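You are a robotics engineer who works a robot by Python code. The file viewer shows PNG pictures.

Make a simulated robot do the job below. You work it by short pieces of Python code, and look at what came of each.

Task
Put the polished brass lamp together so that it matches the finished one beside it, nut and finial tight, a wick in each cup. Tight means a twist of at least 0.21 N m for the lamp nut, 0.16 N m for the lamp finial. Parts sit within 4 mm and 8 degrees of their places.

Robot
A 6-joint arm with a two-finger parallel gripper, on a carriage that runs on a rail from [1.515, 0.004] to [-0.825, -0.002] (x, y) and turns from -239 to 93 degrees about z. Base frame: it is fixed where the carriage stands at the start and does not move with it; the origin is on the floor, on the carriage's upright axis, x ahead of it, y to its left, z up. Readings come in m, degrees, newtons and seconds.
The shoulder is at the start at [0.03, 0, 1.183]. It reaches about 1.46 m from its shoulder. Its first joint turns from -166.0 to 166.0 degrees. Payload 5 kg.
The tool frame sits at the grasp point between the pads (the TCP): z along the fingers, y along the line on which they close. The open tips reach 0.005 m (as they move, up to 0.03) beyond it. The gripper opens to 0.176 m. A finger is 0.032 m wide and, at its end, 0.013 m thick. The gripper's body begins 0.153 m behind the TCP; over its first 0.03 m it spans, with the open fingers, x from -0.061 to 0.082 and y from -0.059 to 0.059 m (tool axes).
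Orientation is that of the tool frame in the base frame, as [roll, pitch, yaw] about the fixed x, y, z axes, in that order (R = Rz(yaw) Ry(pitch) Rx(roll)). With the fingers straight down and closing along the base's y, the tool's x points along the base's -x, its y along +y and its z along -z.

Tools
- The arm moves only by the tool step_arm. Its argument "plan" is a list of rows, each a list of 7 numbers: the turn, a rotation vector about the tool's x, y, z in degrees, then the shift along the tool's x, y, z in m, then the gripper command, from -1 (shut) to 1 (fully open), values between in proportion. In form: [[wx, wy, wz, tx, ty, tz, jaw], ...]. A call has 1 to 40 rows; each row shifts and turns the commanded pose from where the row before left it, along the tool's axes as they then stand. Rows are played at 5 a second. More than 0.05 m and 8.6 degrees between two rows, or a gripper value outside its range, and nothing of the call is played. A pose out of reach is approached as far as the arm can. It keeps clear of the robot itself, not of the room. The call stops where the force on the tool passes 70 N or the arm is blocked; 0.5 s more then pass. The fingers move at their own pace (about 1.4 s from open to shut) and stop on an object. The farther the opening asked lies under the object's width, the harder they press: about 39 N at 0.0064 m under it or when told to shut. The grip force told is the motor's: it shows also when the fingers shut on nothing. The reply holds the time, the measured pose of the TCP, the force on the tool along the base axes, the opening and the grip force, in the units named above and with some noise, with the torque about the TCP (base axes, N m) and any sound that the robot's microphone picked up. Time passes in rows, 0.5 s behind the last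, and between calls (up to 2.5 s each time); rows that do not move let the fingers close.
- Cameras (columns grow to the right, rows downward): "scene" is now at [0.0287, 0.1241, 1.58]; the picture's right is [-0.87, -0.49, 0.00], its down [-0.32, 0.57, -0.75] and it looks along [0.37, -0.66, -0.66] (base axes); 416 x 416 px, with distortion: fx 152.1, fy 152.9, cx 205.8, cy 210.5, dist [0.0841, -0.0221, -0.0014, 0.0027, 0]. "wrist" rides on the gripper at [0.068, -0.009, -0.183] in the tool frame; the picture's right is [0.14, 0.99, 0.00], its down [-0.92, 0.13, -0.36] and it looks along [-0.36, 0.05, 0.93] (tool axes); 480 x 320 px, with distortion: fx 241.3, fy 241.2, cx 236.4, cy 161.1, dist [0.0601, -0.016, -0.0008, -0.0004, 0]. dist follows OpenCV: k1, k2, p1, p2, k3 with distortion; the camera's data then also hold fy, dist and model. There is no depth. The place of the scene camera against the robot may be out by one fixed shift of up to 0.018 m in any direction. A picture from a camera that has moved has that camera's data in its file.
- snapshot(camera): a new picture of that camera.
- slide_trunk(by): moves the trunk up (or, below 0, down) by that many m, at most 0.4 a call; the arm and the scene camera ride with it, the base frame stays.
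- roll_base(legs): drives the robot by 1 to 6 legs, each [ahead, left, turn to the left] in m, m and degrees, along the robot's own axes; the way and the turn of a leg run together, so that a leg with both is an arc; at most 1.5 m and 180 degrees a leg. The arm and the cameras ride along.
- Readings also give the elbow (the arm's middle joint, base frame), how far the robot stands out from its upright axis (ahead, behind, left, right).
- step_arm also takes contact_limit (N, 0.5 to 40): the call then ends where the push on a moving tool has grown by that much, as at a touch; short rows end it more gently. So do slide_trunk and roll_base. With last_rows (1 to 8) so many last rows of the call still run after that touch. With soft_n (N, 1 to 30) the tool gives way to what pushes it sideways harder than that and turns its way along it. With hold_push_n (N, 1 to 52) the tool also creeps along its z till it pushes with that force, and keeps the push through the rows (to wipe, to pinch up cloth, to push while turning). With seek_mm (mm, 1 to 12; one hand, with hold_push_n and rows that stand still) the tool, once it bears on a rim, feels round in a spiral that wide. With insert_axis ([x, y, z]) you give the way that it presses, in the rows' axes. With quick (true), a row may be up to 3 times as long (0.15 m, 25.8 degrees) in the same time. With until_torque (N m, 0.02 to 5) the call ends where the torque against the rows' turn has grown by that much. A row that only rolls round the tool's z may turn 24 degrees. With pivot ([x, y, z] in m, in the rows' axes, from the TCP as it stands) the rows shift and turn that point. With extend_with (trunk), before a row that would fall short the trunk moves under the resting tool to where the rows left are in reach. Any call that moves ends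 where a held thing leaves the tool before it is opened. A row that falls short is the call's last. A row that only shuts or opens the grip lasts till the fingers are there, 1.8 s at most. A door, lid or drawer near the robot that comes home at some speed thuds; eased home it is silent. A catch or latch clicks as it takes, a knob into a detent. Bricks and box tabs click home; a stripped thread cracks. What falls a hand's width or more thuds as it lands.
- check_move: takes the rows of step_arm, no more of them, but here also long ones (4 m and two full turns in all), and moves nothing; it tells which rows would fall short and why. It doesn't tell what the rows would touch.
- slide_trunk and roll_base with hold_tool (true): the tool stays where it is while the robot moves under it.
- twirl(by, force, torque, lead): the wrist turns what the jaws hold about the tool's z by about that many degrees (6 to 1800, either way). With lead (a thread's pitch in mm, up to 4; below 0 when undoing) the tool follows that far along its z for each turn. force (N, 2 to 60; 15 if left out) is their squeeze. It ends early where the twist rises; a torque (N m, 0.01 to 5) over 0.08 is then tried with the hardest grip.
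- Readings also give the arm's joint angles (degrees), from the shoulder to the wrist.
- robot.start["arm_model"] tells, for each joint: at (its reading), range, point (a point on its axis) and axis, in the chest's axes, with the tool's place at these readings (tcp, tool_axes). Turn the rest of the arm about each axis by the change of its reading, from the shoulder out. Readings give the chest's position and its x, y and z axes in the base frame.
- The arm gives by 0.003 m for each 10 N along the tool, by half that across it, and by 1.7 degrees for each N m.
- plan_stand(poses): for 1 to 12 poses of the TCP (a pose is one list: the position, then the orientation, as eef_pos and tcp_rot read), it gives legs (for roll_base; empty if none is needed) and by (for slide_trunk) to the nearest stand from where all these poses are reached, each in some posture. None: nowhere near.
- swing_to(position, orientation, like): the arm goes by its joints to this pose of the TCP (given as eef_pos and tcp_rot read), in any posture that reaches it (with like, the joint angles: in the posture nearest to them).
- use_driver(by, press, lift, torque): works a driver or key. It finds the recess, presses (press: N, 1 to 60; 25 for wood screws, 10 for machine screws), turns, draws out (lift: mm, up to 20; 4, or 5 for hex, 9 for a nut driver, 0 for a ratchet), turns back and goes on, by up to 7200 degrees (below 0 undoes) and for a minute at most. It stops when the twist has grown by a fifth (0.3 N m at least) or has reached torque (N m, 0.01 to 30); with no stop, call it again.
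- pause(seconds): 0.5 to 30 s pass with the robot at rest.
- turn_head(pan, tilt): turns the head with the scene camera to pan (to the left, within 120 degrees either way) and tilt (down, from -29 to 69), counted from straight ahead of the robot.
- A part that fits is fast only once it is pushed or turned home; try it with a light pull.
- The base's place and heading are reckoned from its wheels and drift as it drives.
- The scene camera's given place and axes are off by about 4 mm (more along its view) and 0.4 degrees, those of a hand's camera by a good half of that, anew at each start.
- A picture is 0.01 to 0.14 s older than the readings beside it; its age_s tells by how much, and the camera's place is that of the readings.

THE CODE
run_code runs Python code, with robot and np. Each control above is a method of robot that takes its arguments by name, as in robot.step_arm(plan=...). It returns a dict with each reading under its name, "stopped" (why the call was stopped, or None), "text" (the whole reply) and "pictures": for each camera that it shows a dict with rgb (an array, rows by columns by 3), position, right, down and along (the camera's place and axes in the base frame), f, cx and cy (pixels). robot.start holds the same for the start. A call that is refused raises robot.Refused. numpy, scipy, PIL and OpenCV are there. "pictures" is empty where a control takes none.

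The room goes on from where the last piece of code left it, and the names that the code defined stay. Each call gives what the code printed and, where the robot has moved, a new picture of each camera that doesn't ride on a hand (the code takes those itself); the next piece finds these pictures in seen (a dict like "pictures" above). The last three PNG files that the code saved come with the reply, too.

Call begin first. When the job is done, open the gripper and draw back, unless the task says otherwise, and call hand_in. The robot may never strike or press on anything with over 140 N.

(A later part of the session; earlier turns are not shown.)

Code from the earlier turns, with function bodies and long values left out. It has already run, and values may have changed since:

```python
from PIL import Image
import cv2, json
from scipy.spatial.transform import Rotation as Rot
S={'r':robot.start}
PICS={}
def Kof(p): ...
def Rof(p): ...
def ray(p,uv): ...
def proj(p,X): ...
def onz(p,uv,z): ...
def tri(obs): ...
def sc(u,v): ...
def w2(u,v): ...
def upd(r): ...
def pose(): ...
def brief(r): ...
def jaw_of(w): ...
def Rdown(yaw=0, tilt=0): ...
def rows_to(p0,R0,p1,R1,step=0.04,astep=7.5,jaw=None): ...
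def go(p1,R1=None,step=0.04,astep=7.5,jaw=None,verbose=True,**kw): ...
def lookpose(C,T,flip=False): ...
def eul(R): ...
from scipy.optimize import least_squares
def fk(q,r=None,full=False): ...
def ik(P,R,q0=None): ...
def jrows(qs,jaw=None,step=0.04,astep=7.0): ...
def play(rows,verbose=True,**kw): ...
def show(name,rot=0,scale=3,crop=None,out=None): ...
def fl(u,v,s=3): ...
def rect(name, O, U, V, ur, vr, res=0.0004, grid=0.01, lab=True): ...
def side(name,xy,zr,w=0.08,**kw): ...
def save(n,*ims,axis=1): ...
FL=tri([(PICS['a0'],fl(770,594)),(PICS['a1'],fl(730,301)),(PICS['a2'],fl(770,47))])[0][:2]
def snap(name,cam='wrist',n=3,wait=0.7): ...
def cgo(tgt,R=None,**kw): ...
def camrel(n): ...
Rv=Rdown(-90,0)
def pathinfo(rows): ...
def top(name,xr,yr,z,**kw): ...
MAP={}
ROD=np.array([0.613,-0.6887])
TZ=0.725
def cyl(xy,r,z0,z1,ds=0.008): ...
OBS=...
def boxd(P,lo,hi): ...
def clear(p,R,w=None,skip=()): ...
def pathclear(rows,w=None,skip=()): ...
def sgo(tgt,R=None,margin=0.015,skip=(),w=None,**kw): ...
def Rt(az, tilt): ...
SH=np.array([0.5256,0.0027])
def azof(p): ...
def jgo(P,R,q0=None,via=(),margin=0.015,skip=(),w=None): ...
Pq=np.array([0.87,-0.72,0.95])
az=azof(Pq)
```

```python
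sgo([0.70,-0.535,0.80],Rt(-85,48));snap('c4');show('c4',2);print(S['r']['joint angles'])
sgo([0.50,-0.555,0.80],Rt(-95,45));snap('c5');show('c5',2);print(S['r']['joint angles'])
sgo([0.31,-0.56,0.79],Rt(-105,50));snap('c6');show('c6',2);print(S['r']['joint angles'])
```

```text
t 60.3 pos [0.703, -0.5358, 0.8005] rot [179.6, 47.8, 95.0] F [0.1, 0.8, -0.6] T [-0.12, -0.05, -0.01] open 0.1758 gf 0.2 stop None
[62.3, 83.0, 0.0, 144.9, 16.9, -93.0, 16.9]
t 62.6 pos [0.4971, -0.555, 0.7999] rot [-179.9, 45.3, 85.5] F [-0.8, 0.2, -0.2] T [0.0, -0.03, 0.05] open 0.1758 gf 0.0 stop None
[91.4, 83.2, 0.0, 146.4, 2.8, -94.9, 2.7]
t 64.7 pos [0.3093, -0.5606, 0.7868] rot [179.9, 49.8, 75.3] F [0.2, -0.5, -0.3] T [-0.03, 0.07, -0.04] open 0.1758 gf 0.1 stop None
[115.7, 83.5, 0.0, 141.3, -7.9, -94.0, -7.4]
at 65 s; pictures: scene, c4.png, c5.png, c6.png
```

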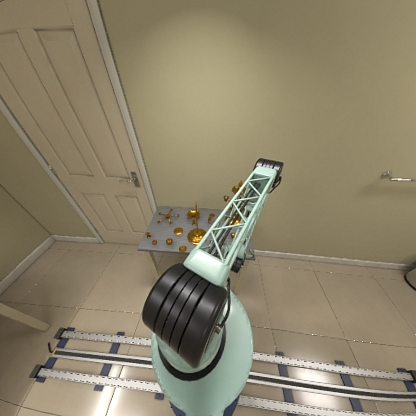

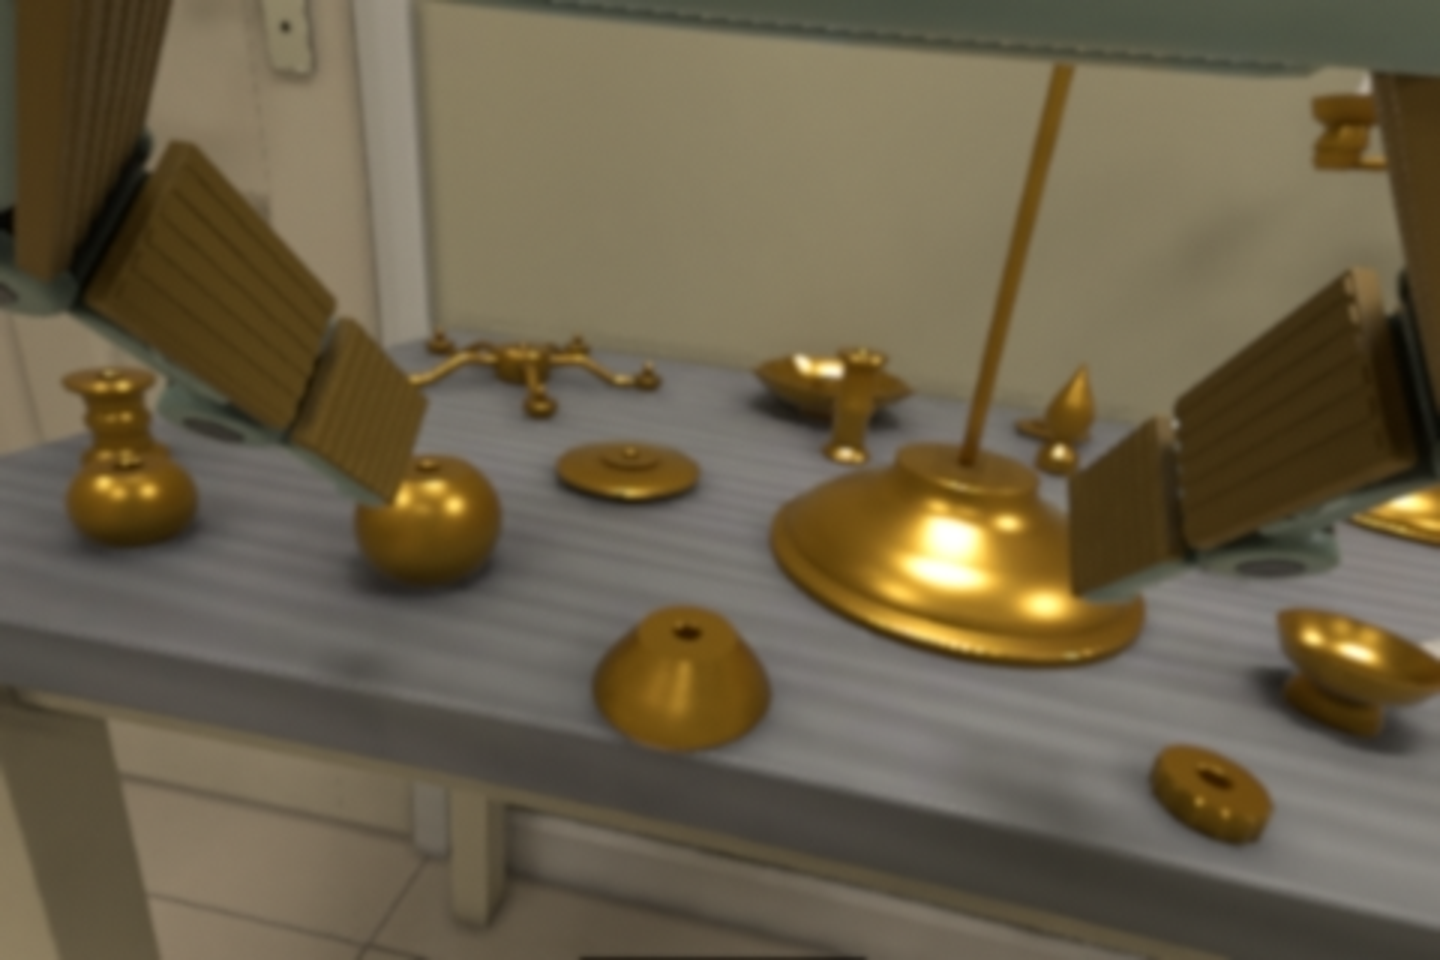

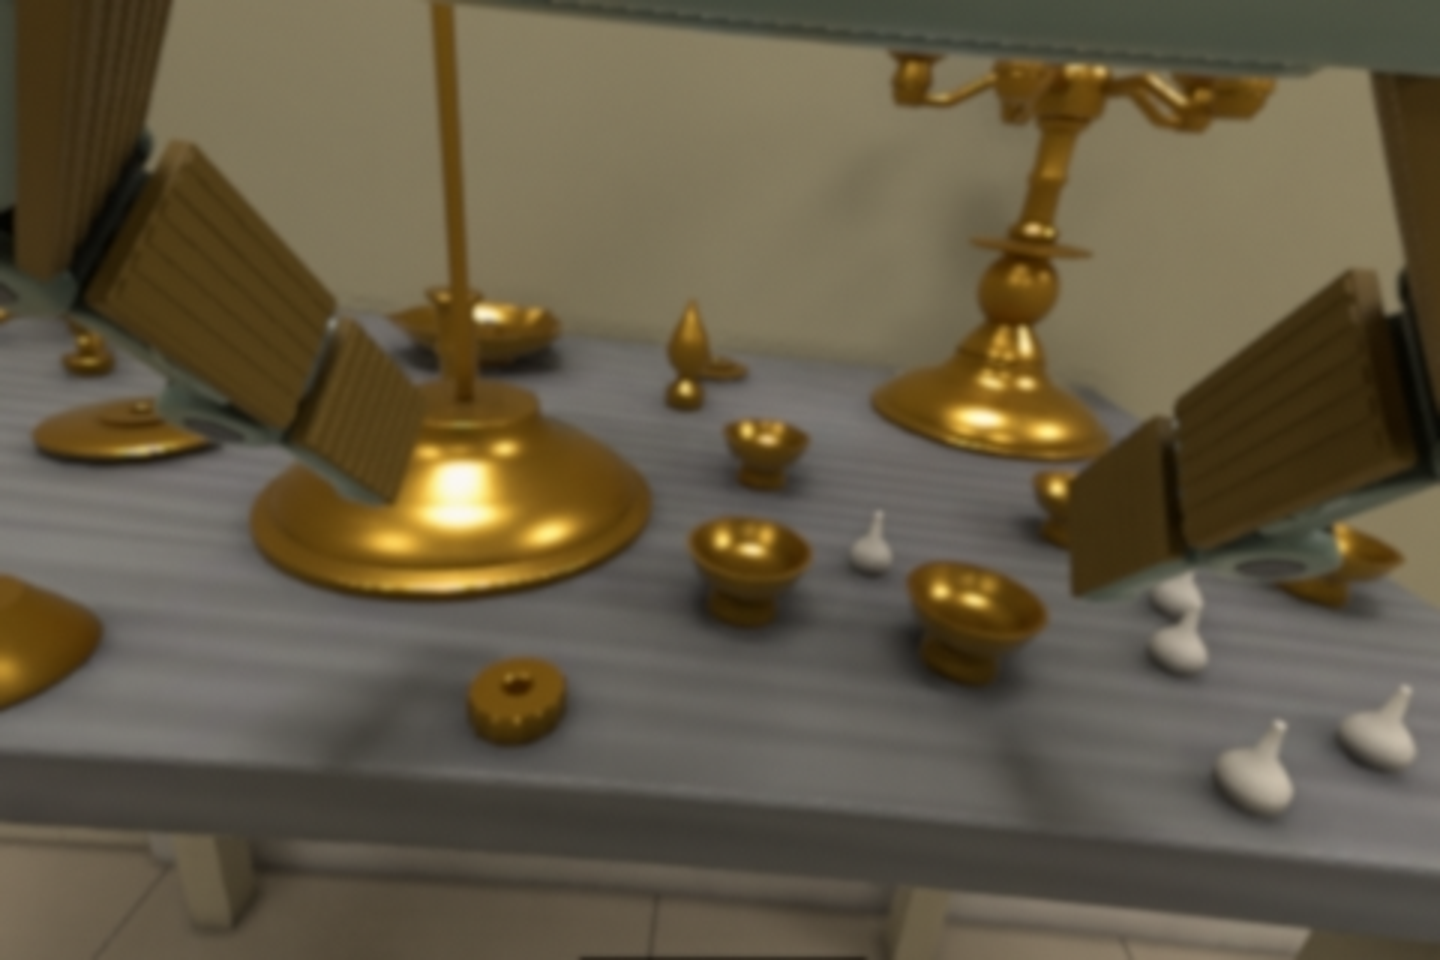

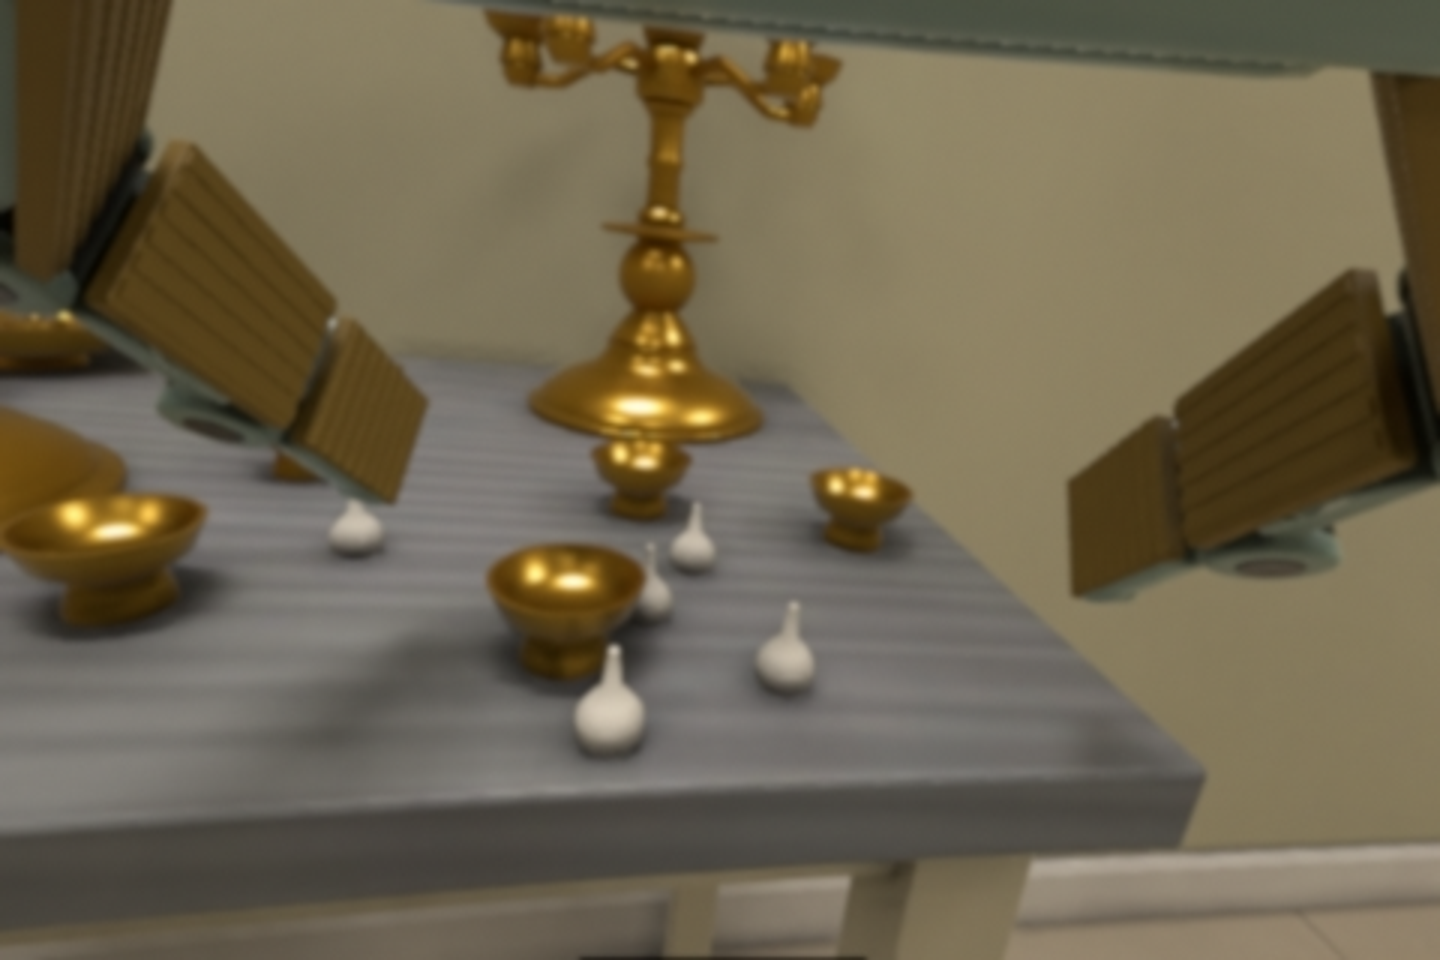

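```python
Pq=np.array([0.33,-0.60,0.90]);az=azof(Pq)
sgo(Pq,Rt(az,50));sgo(Pq,Rt(az,0));print(S['r']['joint angles'])
sgo([0.33,-0.62,0.84],Rt(-90,0));snap('d0')
sgo([0.46,-0.58,0.84],Rt(-90,0));snap('d1')
sgo([0.48,-0.52,0.86],Rt(-90,0))
sgo([0.63,-0.52,0.84],Rt(-90,0));snap('d2')
sgo([0.76,-0.53,0.85],Rt(-90,0))
sgo([0.80,-0.60,0.85],Rt(-90,0));snap('d3')
sgo([0.83,-0.62,0.85],Rt(0,0));snap('d4')
sgo([0.83,-0.62,0.85],Rt(-90,0))
sgo([0.80,-0.62,0.85],Rt(-180,0));snap('d5')
sgo([0.82,-0.63,0.85],Rt(-240,0));snap('d6');print(S['r']['joint angles'])
show('d0',2);show('d2',2);show('d6',2)
```

```text
t 66.5 pos [0.3303, -0.5989, 0.8996] rot [179.9, 49.9, 72.0] F [0.2, 0.3, -0.7] T [0.03, -0.01, 0.0] open 0.1758 gf 0.1 stop None
t 68.4 pos [0.3294, -0.6013, 0.9009] rot [-179.9, 0.3, 71.8] F [0.4, 0.0, 0.3] T [0.05, 0.03, -0.01] open 0.1758 gf 0.1 stop None
[108.3, 52.8, 0.0, 122.0, -1.4, 5.0, 1.6]
t 69.4 pos [0.3308, -0.6171, 0.84] rot [179.9, -0.1, 90.2] F [-0.5, -0.1, -0.2] T [-0.03, 0.03, -0.01] open 0.1758 gf 0.0 stop None
t 71.3 pos [0.4608, -0.5814, 0.841] rot [-179.9, 0.2, 90.0] F [-0.6, 0.0, 0.2] T [0.01, -0.06, 0.03] open 0.1758 gf 0.1 stop None
t 72.9 pos [0.4817, -0.5191, 0.8578] rot [-179.6, 0.3, 89.6] F [0.1, -0.4, -0.3] T [0.01, 0.03, -0.02] open 0.1758 gf 0.1 stop None
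t 74.3 pos [0.6274, -0.521, 0.8414] rot [-180.0, -0.2, 89.9] F [0.6, 0.5, -1.0] T [0.01, -0.02, -0.02] open 0.1758 gf 0.0 stop None
t 76.4 pos [0.7593, -0.5298, 0.8507] rot [-179.9, -0.1, 90.3] F [0.3, -0.3, 0.4] T [-0.02, 0.0, 0.0] open 0.1758 gf 0.1 stop None
t 77.5 pos [0.8021, -0.5982, 0.8507] rot [179.9, -0.5, 89.8] F [0.0, 0.0, -1.3] T [-0.02, -0.02, -0.01] open 0.1758 gf 0.0 stop None
t 81.1 pos [0.8304, -0.6211, 0.8477] rot [179.9, -0.2, -179.7] F [0.0, -0.5, 0.1] T [0.04, 0.03, 0.02] open 0.1758 gf 0.0 stop None
t 84.9 pos [0.8296, -0.6199, 0.8503] rot [180.0, 0.0, 89.8] F [-0.5, -0.2, 0.2] T [0.0, 0.03, 0.01] open 0.1758 gf 0.1 stop None
t 87.6 pos [0.7998, -0.6213, 0.8504] rot [179.9, -0.2, 0.2] F [0.0, 0.3, 0.5] T [-0.03, -0.05, -0.03] open 0.1758 gf 0.2 stop None
t 90.4 pos [0.8187, -0.6304, 0.8482] rot [-179.6, 0.4, -60.2] F [0.0, -0.1, -0.3] T [-0.01, -0.02, 0.0] open 0.1758 gf 0.0 stop None
[65.5, 58.8, 0.0, 112.0, 2.2, 9.6, 172.7]
at 91 s; pictures: scene, d0.png, d2.png, d6.png
```

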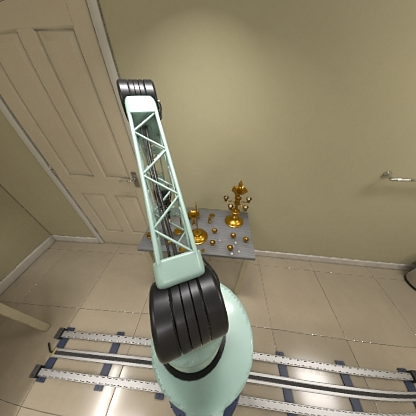

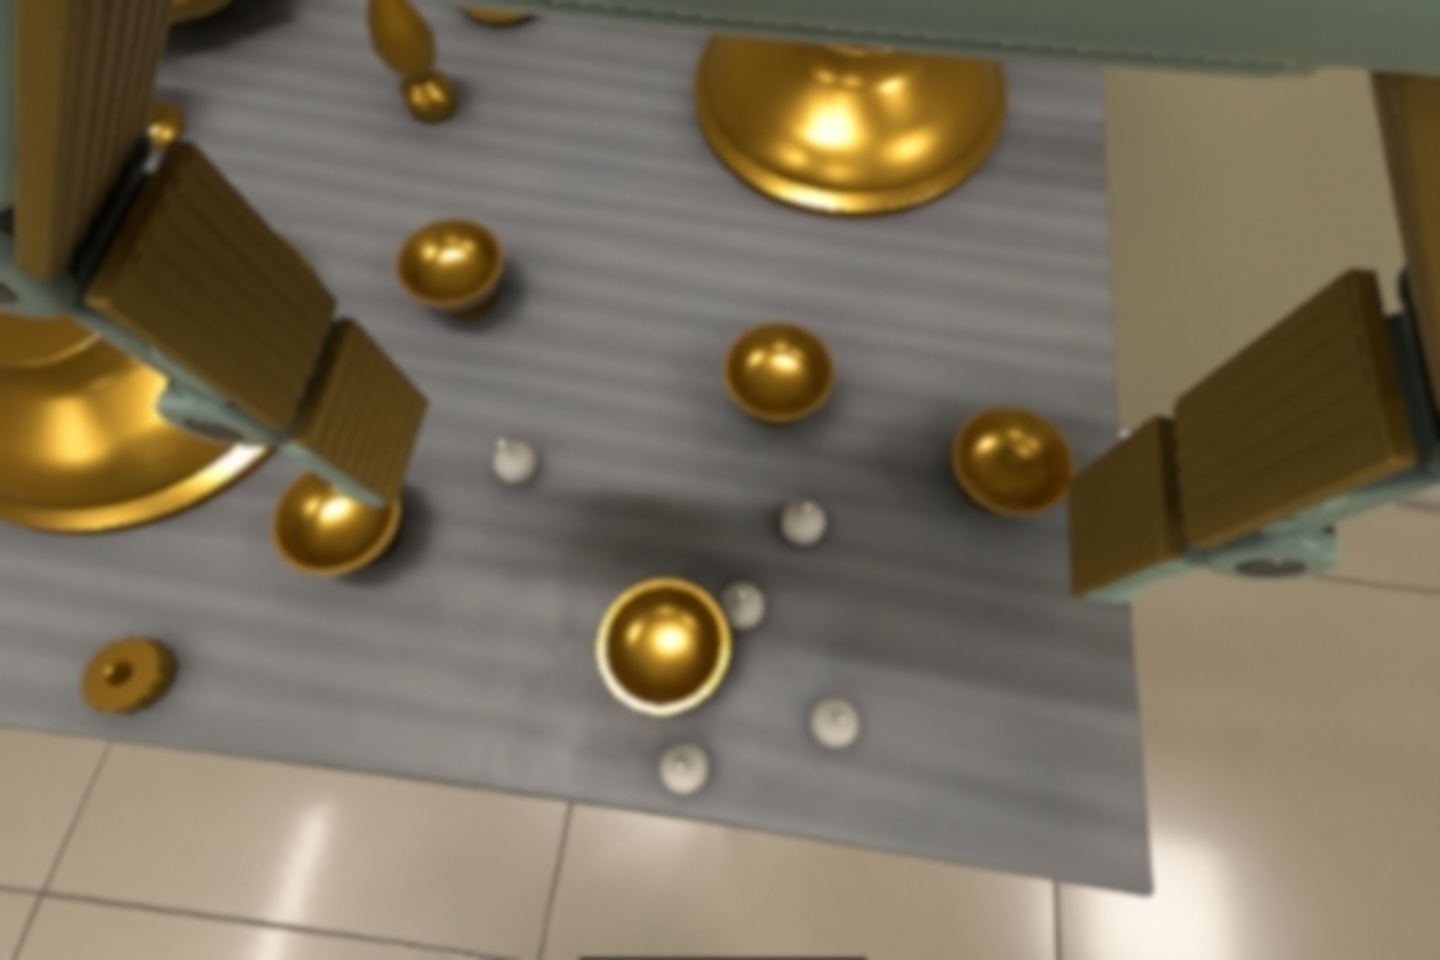

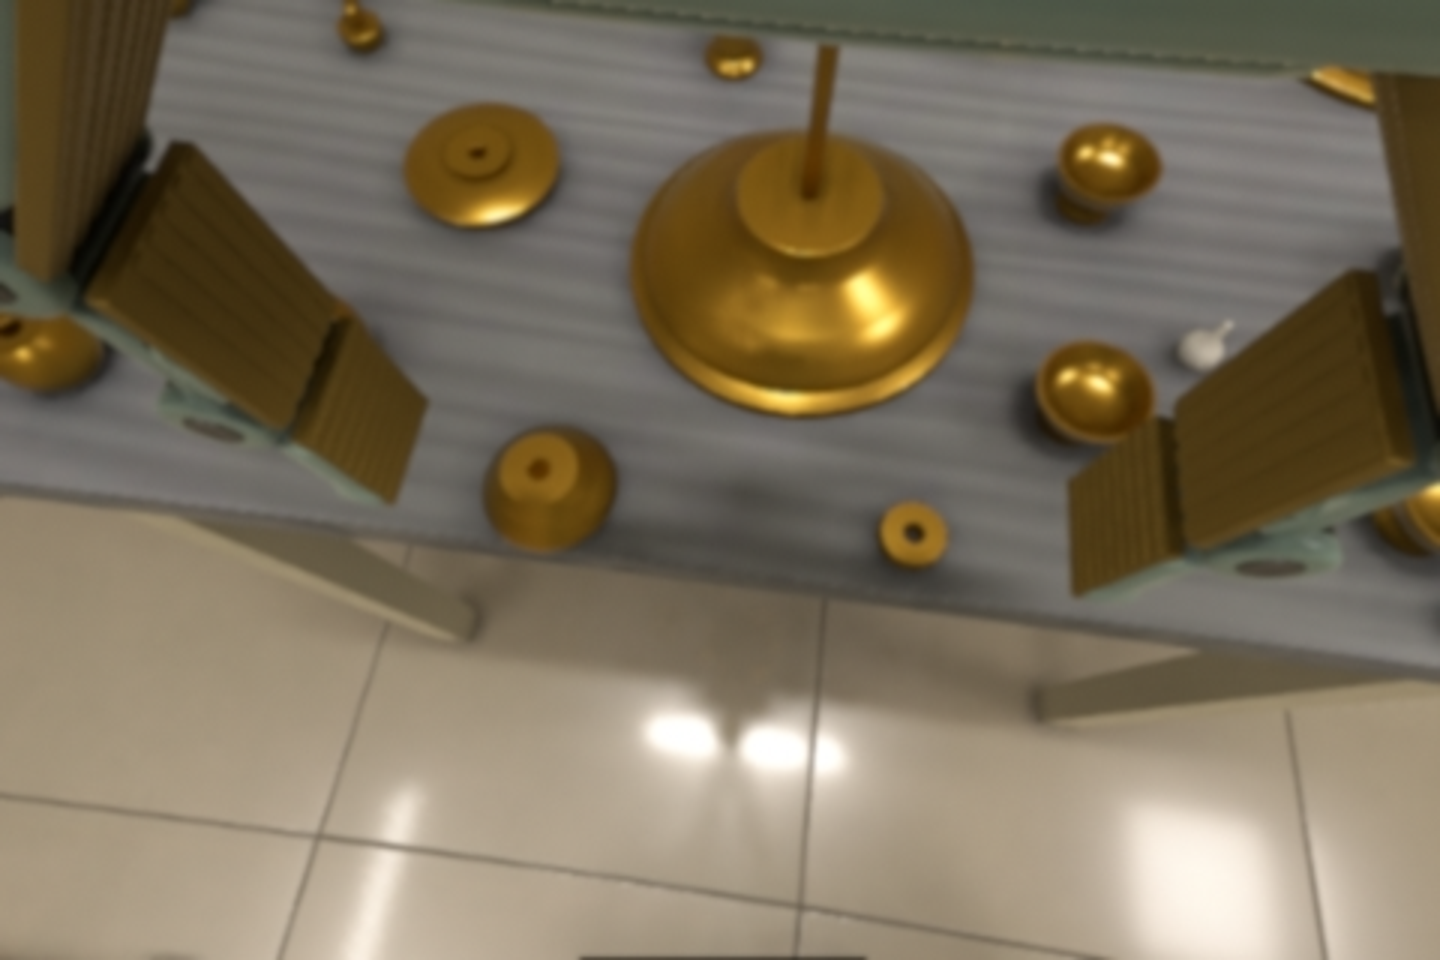

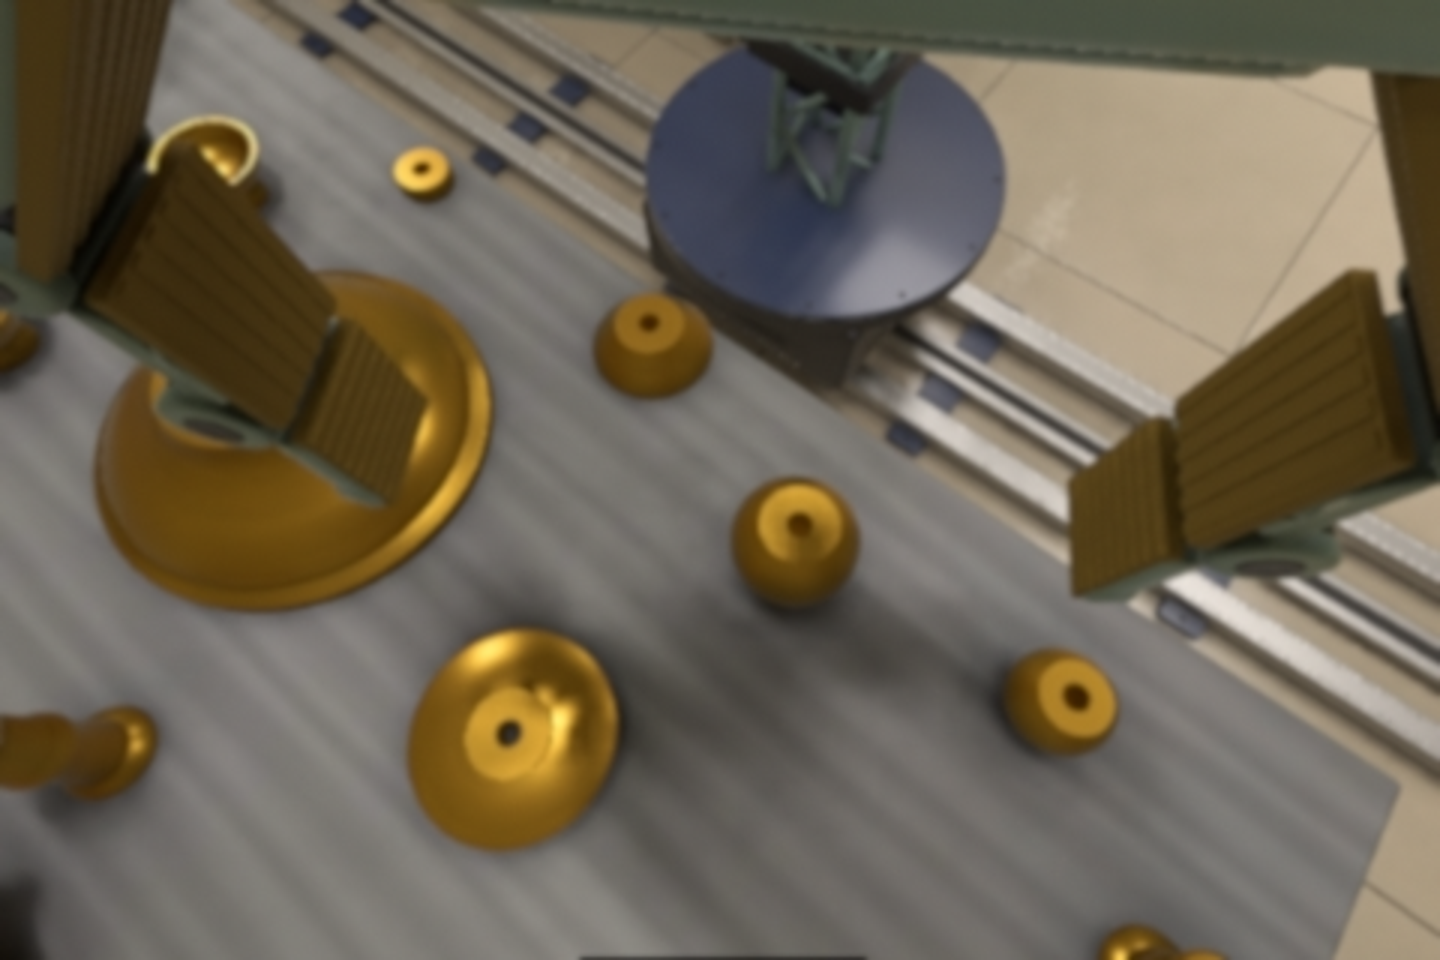

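```python
print('c5',onz(PICS['c5'],fl(977,598),0.755),'c6',onz(PICS['c6'],fl(566,575),0.755),'d0',onz(PICS['d0'],fl(663,646),0.755))
print(tri([(PICS['c6'],fl(566,575)),(PICS['d0'],fl(663,646))]))
print(tri([(PICS['c5'],fl(977,598)),(PICS['o1'],w2(579,50))]))
print('wick5 tip',tri([(PICS['c5'],fl(1279,724)),(PICS['c6'],fl(613,650)),(PICS['d0'],fl(682,765))]))
print('nut',tri([(PICS['c5'],fl(517,683)),(PICS['c4'],fl(1214,776)),(PICS['d0'],fl(120,674)),(PICS['d2'],fl(914,533)),(PICS['d6'],fl(422,168))]))
save('r1',*[top(n,(0.18,0.58),(-0.80,-0.50),0.75,res=0.0006,grid=0.02) for n in('w0','d0')])
save('r2',*[top(n,(0.18,0.58),(-0.80,-0.50),0.75,res=0.0006,grid=0.02) for n in('b1','d1')])
```

```text
c5 [ 0.4111 -0.5851  0.755 ] c6 [ 0.3509 -0.5725  0.755 ] d0 [ 0.3496 -0.5843  0.755 ]
(array([ 0.3508, -0.5852,  0.7482]), [array([-0.4, -0.1]), array([0.4, 0.1])])
(array([ 0.4045, -0.6011,  0.7453]), [array([0.5, 0. ]), array([ 0.1, -0.2])])
wick5 tip (array([ 0.3368, -0.5455,  0.7481]), [array([1.1, 0. ]), array([-1.1,  0.5]), array([ 0.4, -0.5])])
nut (array([ 0.5546, -0.5507,  0.7313]), [array([-0.7, -0.2]), array([0.2, 0.5]), array([-0.9,  0.7]), array([ 1.1, -0.4]), array([0. , 0.7])])
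at 91 s; pictures: r1.png, r2.png
```

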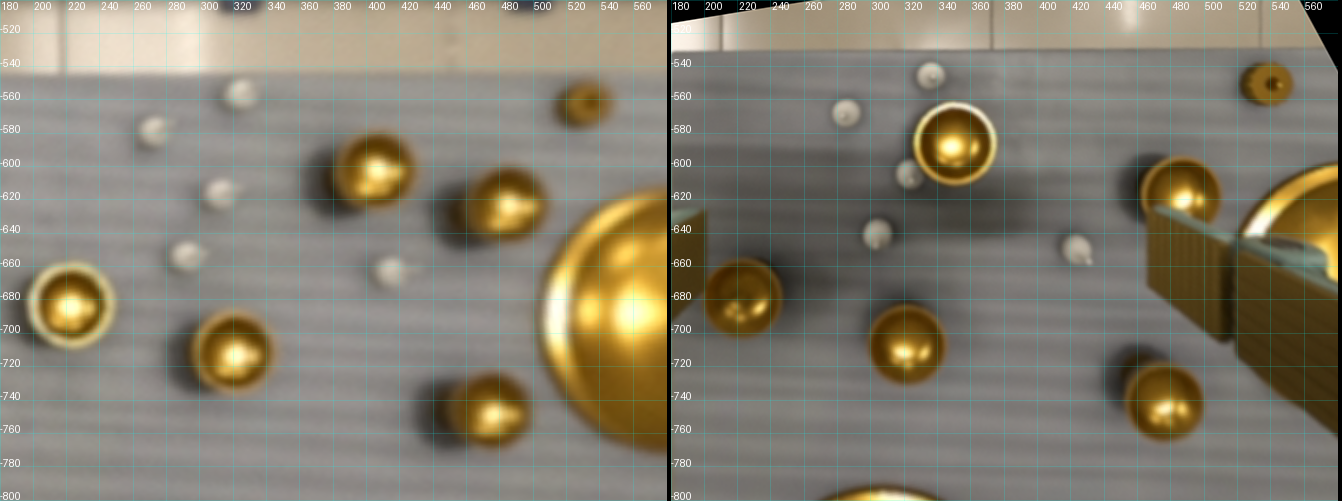

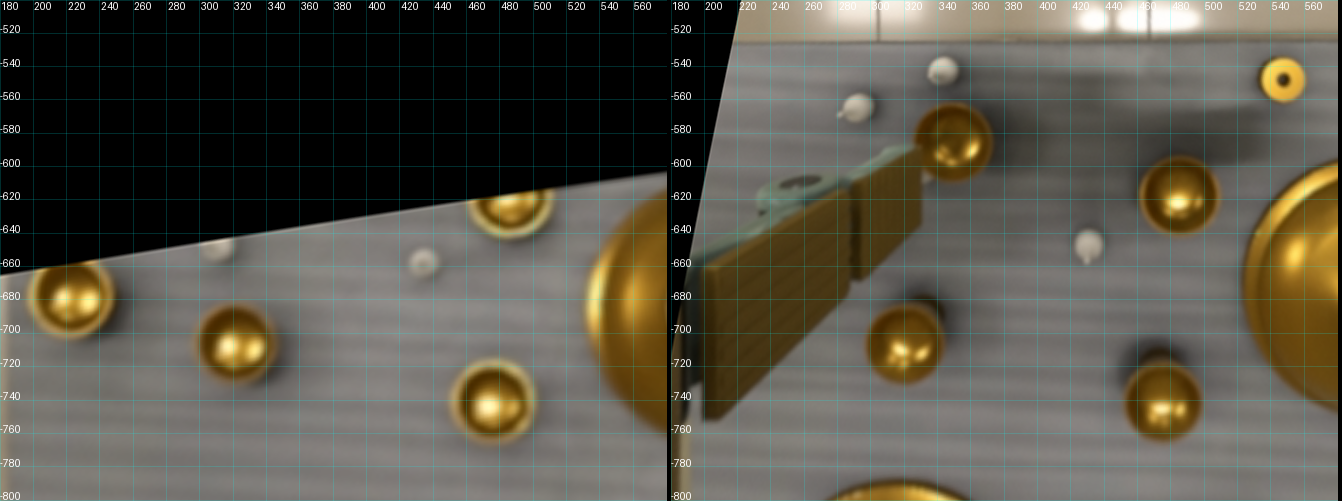

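```python
print(S['r']['text'])
p=PICS['d2'];pt,Rr=p['tcp']
def intool(p,uv,y=None,z=None,x=None):
    o,d=ray(p,uv);pt,Rr=p['tcp'];o=Rr.T@(o-pt);d=Rr.T@d
    i,v=(1,y) if y is not None else ((2,z) if z is not None else (0,x))
    return o+d*(v-o[i])/d[i]
for uv,y in [((428,402),.088),((395,503),.088),((350,320),.088),((290,432),.088),((1068,483),-.088),((1074,597),-.088),((1158,418),-.088),((1180,556),-.088)]:
    print(uv,intool(p,fl(*uv),y=y))
for n in ['c4','c5','c6']:
    print(n,PICS[n]['tcp'][0],fk(PICS[n]['q'])[0],PICS[n]['position'])
```

```text
time_s: 91.1
eef_pos: [0.8188, -0.6303, 0.8482]
tcp_rot: [-179.5, 0.4, -60.2]
contact_force: [-0.6, -0.3, -0.3]
mean force: [0.02, 0.03, -0.1]
wrist_torque: [-0.01, -0.01, 0.02]
opening: 0.1758
grip_force: 0.0
joint angles: [65.5, 58.8, 0.0, 112.0, 2.2, 9.6, 172.7]
elbow: [0.7672, -0.524, 1.6395]
trunk travel left (down, up): [-0.31, 0.04]
robot x, y, heading: [0.4944, 0.0031, 0.5]
stands out: [1.25, 1.551, 0.29, 0.712]
chest position: [0.4951, 0.0018, 1.3409]
chest axes: [[1.0, 0.0057, 0.0], [-0.0057, 1.0, 0.0], [0.0, 0.0, 1.0]]
head pan, tilt: [-85.0, 40.9]
(428, 402) [-0.0147  0.088   0.0024]
(395, 503) [0.0159 0.088  0.0026]
(350, 320) [-0.0131  0.088  -0.0412]
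(290, 432) [ 0.0172  0.088  -0.046 ]
(1068, 483) [-0.012  -0.088  -0.0045]
(1074, 597) [ 0.0185 -0.088  -0.0056]
(1158, 418) [-0.0106 -0.088  -0.0463]
(1180, 556) [ 0.0198 -0.088  -0.0496]
c4 [ 0.7024 -0.536   0.8022] [ 0.7018 -0.5357  0.8023] [ 0.6776 -0.3561  0.8753]
c5 [ 0.4987 -0.5559  0.8002] [ 0.4984 -0.5554  0.8001] [ 0.5044 -0.3767  0.8821]
c6 [ 0.31   -0.5608  0.7885] [ 0.3089 -0.5605  0.7889] [ 0.3471 -0.3811  0.8559]
at 91 s; pictures: none, as the robot has not moved
```

```python
picks={
'bigball':{'c0':(808,816),'c3':(843,626),'c4':(428,465),'d6':(800,524)},
'smallball':{'c0':(501,805),'c3':(542,588),'c4':(127,463),'d6':(1077,696)},
'bigdisc':{'c0':(918,530),'c3':(992,613),'c4':(632,451),'d6':(509,733),'d2':(478,152)},
'cone':{'c3':(1266,931),'c4':(686,632),'d2':(540,468),'d6':(649,321)},
'nut':{'c5':(517,683),'c4':(1214,776),'d0':(120,674),'d2':(914,533),'d6':(422,168)},
'baluster':{'c0':(361,617),'c3':(509,491),'c4':(108,374)},
'spider':{'c0':(679,204),'c1':(679,563),'c2':(733,540)},
'column':{'c0':(1244,313),'c4':(862,353),'b1':(651,634),'c1':(1425,830)},
'bowl':{'c0':(1135,194),'b1':(657,527),'c2':(1436,681)},
'rodfoot':{'c4':(966,462),'c5':(463,399),'d2':(811,192),'c0':(1397,654)},
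'smalldisc':{'b1':(846,533),'a2':(351,752),'a3':(353,598)},
'finialtip':{'a2':(224,720),'a3':(222,521),'c4':(1085,364),'c5':(693,298)},
}
for k,v in picks.items():
    X,res=tri([(PICS[n],fl(*uv)) for n,uv in v.items()]);MAP[k]=X;print(k,X,*res)
def patch(n,X,h=0.016,res=0.00025): return rect(n,X,[1,0,0],[0,1,0],(-h,h),(-h,h),res=res,grid=0)
names=['c0','c1','d1','d2','d3','d4','d5','d6'];keys=['bigball','smallball','bigdisc','cone','nut','baluster','spider']
def cross(a):
    a=a.copy();h=a.shape[0]//2;a[h,:8]=a[h,-8:]=a[:8,h]=a[-8:,h]=(0,255,255);a[h-1:h+1,h-1:h+1]=(0,255,255);return a
Image.fromarray(np.concatenate([np.concatenate([cross(patch(n,MAP[k])) for n in names],1) for k in keys],0)).save('r1.png')
```

```text
bigball [ 0.8279 -0.5979  0.764 ] [1.1 1.1] [2.3 0.2] [-1.  -0.1] [1.4 2. ]
smallball [ 0.9454 -0.5849  0.7496] [0.9 1.3] [1.9 0.3] [-0.8  0.1] [2.2 2. ]
bigdisc [ 0.7853 -0.7248  0.7345] [0.7 0.9] [ 1.6 -0. ] [-0.1 -0.2] [1.  2.6] [-0.2  0.4]
cone [ 0.7125 -0.5542  0.7418] [4.  0.3] [-1.3  0.7] [ 0.2 -0.6] [0.7 0.6]
nut [ 0.5546 -0.5507  0.7313] [-0.7 -0.2] [0.2 0.5] [-0.9  0.7] [ 1.1 -0.4] [0.  0.7]
baluster [ 1.0148 -0.645   0.7619] [-0.3 -0.1] [ 1.1 -0. ] [-1.3  0.2]
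spider [ 0.9249 -0.8885  0.7449] [-0.3  0. ] [-0.2  0.1] [0.5 0. ]
column [ 0.666  -0.821   0.7903] [ 1.1 -0.8] [-0.9  0.7] [-0.2  0.8] [ 1.2 -1.6]
bowl [ 0.6841 -0.9218  0.7485] [ 0.3 -0.8] [0.1 0.4] [-1.1  0.1]
rodfoot [ 0.615  -0.6871  0.7714] [-0.5  0.6] [-1.6  0.8] [ 0.7 -0.6] [ 2.3 -0.5]
smalldisc [ 0.5094 -0.9447  0.7317] [-0.1 -0. ] [-0.2  0.5] [ 0.2 -0.5]
finialtip [ 0.5264 -0.8564  0.7942] [-0.5  0.5] [ 0.5 -0.4] [-0.2  0.2] [ 0.1 -0.3]
at 91 s; pictures: r1.png
```

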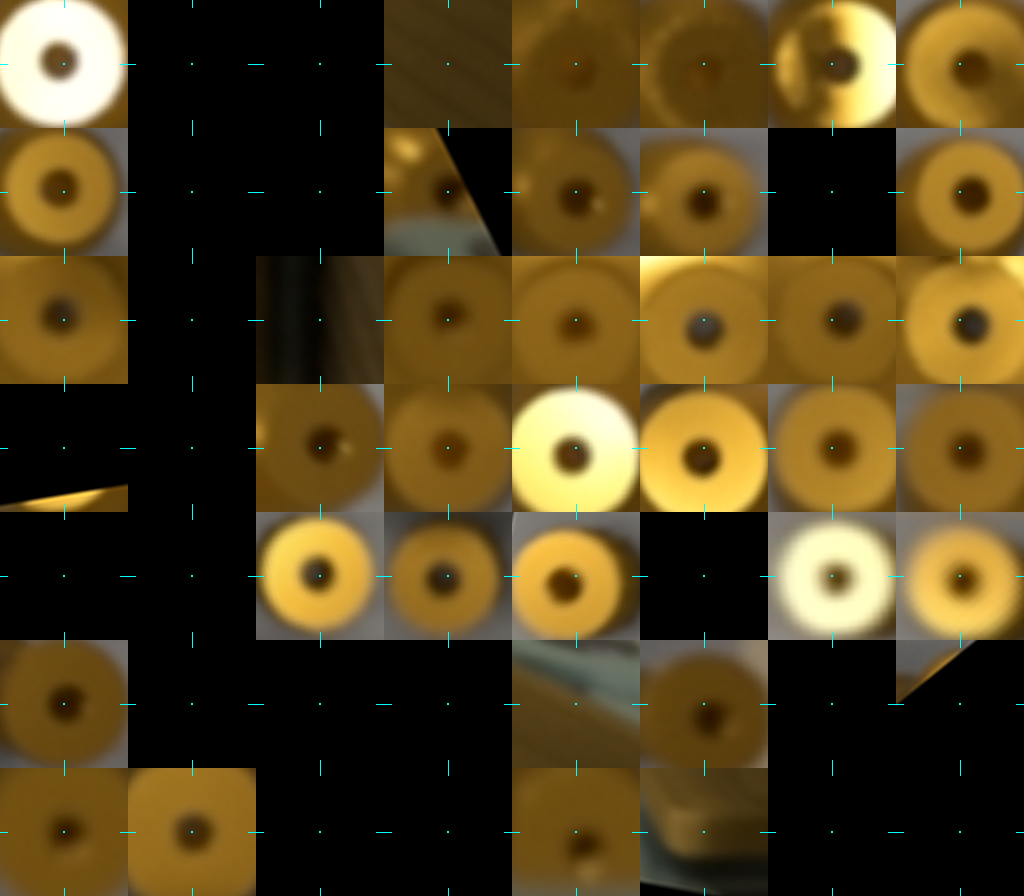

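```python
def holefind(n,X,rad=0.0048,srch=0.004,res=0.0002):
    h=0.014
    a=rect(n,X,[1,0,0],[0,1,0],(-h,h),(-h,h),res=res,grid=0).astype(np.float32)
    g=np.log(a[...,0]+a[...,1]+20)
    m=int(0.008/res);yy,xx=np.mgrid[-m:m+1,-m:m+1];rr=np.hypot(xx,yy)*res
    k=np.tanh((rr-rad)/0.0008)*(rr<0.0078)*(rr>0.002);w=(k!=0);k=k-w*k[w].mean()
    c=cv2.filter2D(g,-1,k.astype(np.float32));N=g.shape[0]
    Y,Xx=np.mgrid[:N,:N];c[np.hypot(Xx*res-h,Y*res-h)>srch]=-1e9
    i,j=np.unravel_index(c.argmax(),c.shape)
    return np.array(X)+[j*res-h,h-i*res,0]
good={'bigball':['c0','d5','d6','d3','d4'],'smallball':['c0','d3','d4','d6'],'bigdisc':['c0','d2','d3','d4','d5','d6'],'cone':['d1','d2','d3','d4','d5','d6'],'nut':['d1','d2','d3','d5','d6'],'baluster':['c0','d4'],'spider':['c0','c1','d3']}
OB={k:{n:np.array(fl(*uv)) for n,uv in v.items() if n not in('a2','a3')} for k,v in picks.items() if k not in ('smalldisc',)}
for k,ns in good.items():
    for n in ns: OB[k][n]=proj(PICS[n],holefind(n,MAP[k]))[0]
RC0=np.mean([PICS[n]['tcp'][1].T@Rof(PICS[n]) for n in PICS if 'q' in PICS[n]],0);RC0=Rot.from_matrix(RC0).as_matrix()
CT0=np.mean([camrel(n)[0] for n in PICS if 'q' in PICS[n]],0);print(CT0,np.std([camrel(n)[0] for n in PICS if 'q' in PICS[n]],0),np.std([camrel(n)[1] for n in PICS if 'q' in PICS[n]],0))
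def campose(p,mode,m):
    if mode=='cam': Rtool=Rof(p)@RC0.T;ptool=p['position']-Rtool@CT0
    elif mode=='tcp': ptool,Rtool=p['tcp']
    else:
        Ra=Rof(p)@RC0.T;pa=p['position']-Ra@CT0;pb,Rb=p['tcp'];ptool=(pa+pb)/2;Rtool=Rot.from_matrix((Ra+Rb)/2).as_matrix()
    Rc=Rtool@Rot.from_rotvec(m[3:6],degrees=True).as_matrix()@RC0
    q=dict(p);q['position']=ptool+Rtool@(CT0+m[:3]/1000);q['right'],q['down'],q['along']=Rc.T;return q
ks=list(OB)
def ba(mode):
    def f(x):
        C={n:campose(PICS[n],mode,x[:6]) for n in set(n for k in ks for n in OB[k])};o=[]
        for i,k in enumerate(ks):
            for n,uv in OB[k].items(): o+=list(proj(C[n],x[6+3*i:9+3*i]/1000)[0]-uv)
        return np.r_[o,x[:3]/3*.7,x[3:6]/.3*.7]
    s=least_squares(f,np.r_[np.zeros(6),np.concatenate([MAP[k]*1000 for k in ks])],loss='soft_l1')
    print(mode,s.x[:6],'rms',np.sqrt(np.mean(s.fun[:-6]**2)));return s
for mode in('cam','tcp','avg'): s=ba(mode)
```

```text
[ 0.0672 -0.0098 -0.1836] [0.0011 0.0006 0.0008] [0.1025 0.0699 0.0653]
cam [-0.4741  1.3759  2.9882 -0.0642 -0.1993  0.1875] rms 0.5502110687569353
tcp [-0.1654  1.2071  2.3949 -0.097  -0.2311  0.0019] rms 0.5236617377062407
avg [-0.3502  1.3521  2.7127 -0.0736 -0.2061  0.1072] rms 0.4409837860671483
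at 91 s; pictures: none, as the robot has not moved
```

```python
MOUNT=s.x[:6].copy()
for i,k in enumerate(ks): MAP[k]=s.x[6+3*i:9+3*i]/1000;print(k,MAP[k])
def C(n):
    p=PICS[n] if isinstance(n,str) else n
    q=campose(p,'avg',MOUNT)
    Ra=Rof(p)@RC0.T;pa=p['position']-Ra@CT0;pb,Rb=p['tcp'];q['tcp']=((pa+pb)/2,Rot.from_matrix((Ra+Rb)/2).as_matrix())
    return q
def side(name,xy,zr,w=0.08,**kw):
    p=C(name);d=np.array([xy[0],xy[1]])-p['position'][:2];d/=np.linalg.norm(d)
    return rect(p,[xy[0],xy[1],0],[d[1],-d[0],0],[0,0,1],(-w,w),zr,**kw)
def top(name,xr,yr,z,**kw): return rect(C(name),[0,0,z],[1,0,0],[0,1,0],xr,yr,**kw)
ROD=MAP['rodfoot'][:2].copy()
sgo([0.83,-0.63,0.95],Rt(-150,0));sgo([0.83,-0.63,0.95],Rt(-65,0))
Pq=np.array([0.80,-0.70,1.13]);az=azof(Pq)
sgo(Pq,Rt(az,0));sgo(Pq,Rt(az,45));print(S['r']['joint angles'])
sgo([ROD[0],ROD[1],1.125],Rt(-83,45));snap('e0');print(S['r']['joint angles'])
show('e0',2)
save('r1',side('e0',ROD,(0.98,1.10),0.02,res=0.00015,grid=0.005))
```

```text
bigball [ 0.829  -0.5993  0.7643]
smallball [ 0.9457 -0.5865  0.7498]
bigdisc [ 0.7867 -0.725   0.7348]
cone [ 0.7138 -0.5555  0.7413]
nut [ 0.5558 -0.5524  0.731 ]
baluster [ 1.0159 -0.6466  0.7624]
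spider [ 0.926  -0.8885  0.7461]
column [ 0.6678 -0.8225  0.7895]
bowl [ 0.687  -0.924   0.7478]
rodfoot [ 0.6162 -0.6884  0.7706]
finialtip [ 0.5267 -0.8633  0.7934]
t 94.3 pos [0.8317, -0.6303, 0.9494] rot [-179.9, 0.4, 30.2] F [0.3, -0.4, 0.0] T [0.09, -0.06, -0.01] open 0.1758 gf 0.0 stop None
t 97.0 pos [0.8287, -0.6289, 0.9501] rot [-179.9, 0.0, 115.0] F [-0.4, -0.5, -0.4] T [0.01, 0.03, 0.0] open 0.1758 gf 0.1 stop None
t 98.4 pos [0.7995, -0.6987, 1.1311] rot [179.7, 0.1, 111.1] F [-0.2, 0.2, -0.2] T [0.04, 0.04, -0.01] open 0.1758 gf 0.0 stop None
t 100.1 pos [0.8017, -0.6996, 1.1304] rot [-179.3, 45.1, 112.0] F [-0.6, 0.2, -0.1] T [-0.02, 0.05, -0.03] open 0.1758 gf 0.1 stop None
[68.6, 37.5, 0.0, 137.2, 0.8, -39.8, -0.8]
t 101.6 pos [0.6152, -0.6893, 1.1258] rot [179.4, 45.0, 97.0] F [0.3, -0.1, -1.6] T [0.0, -0.03, 0.05] open 0.1758 gf 0.1 stop None
[82.6, 37.0, 0.0, 144.2, 0.6, -46.1, 0.0]
at 102 s; pictures: scene, e0.png, r1.png
```

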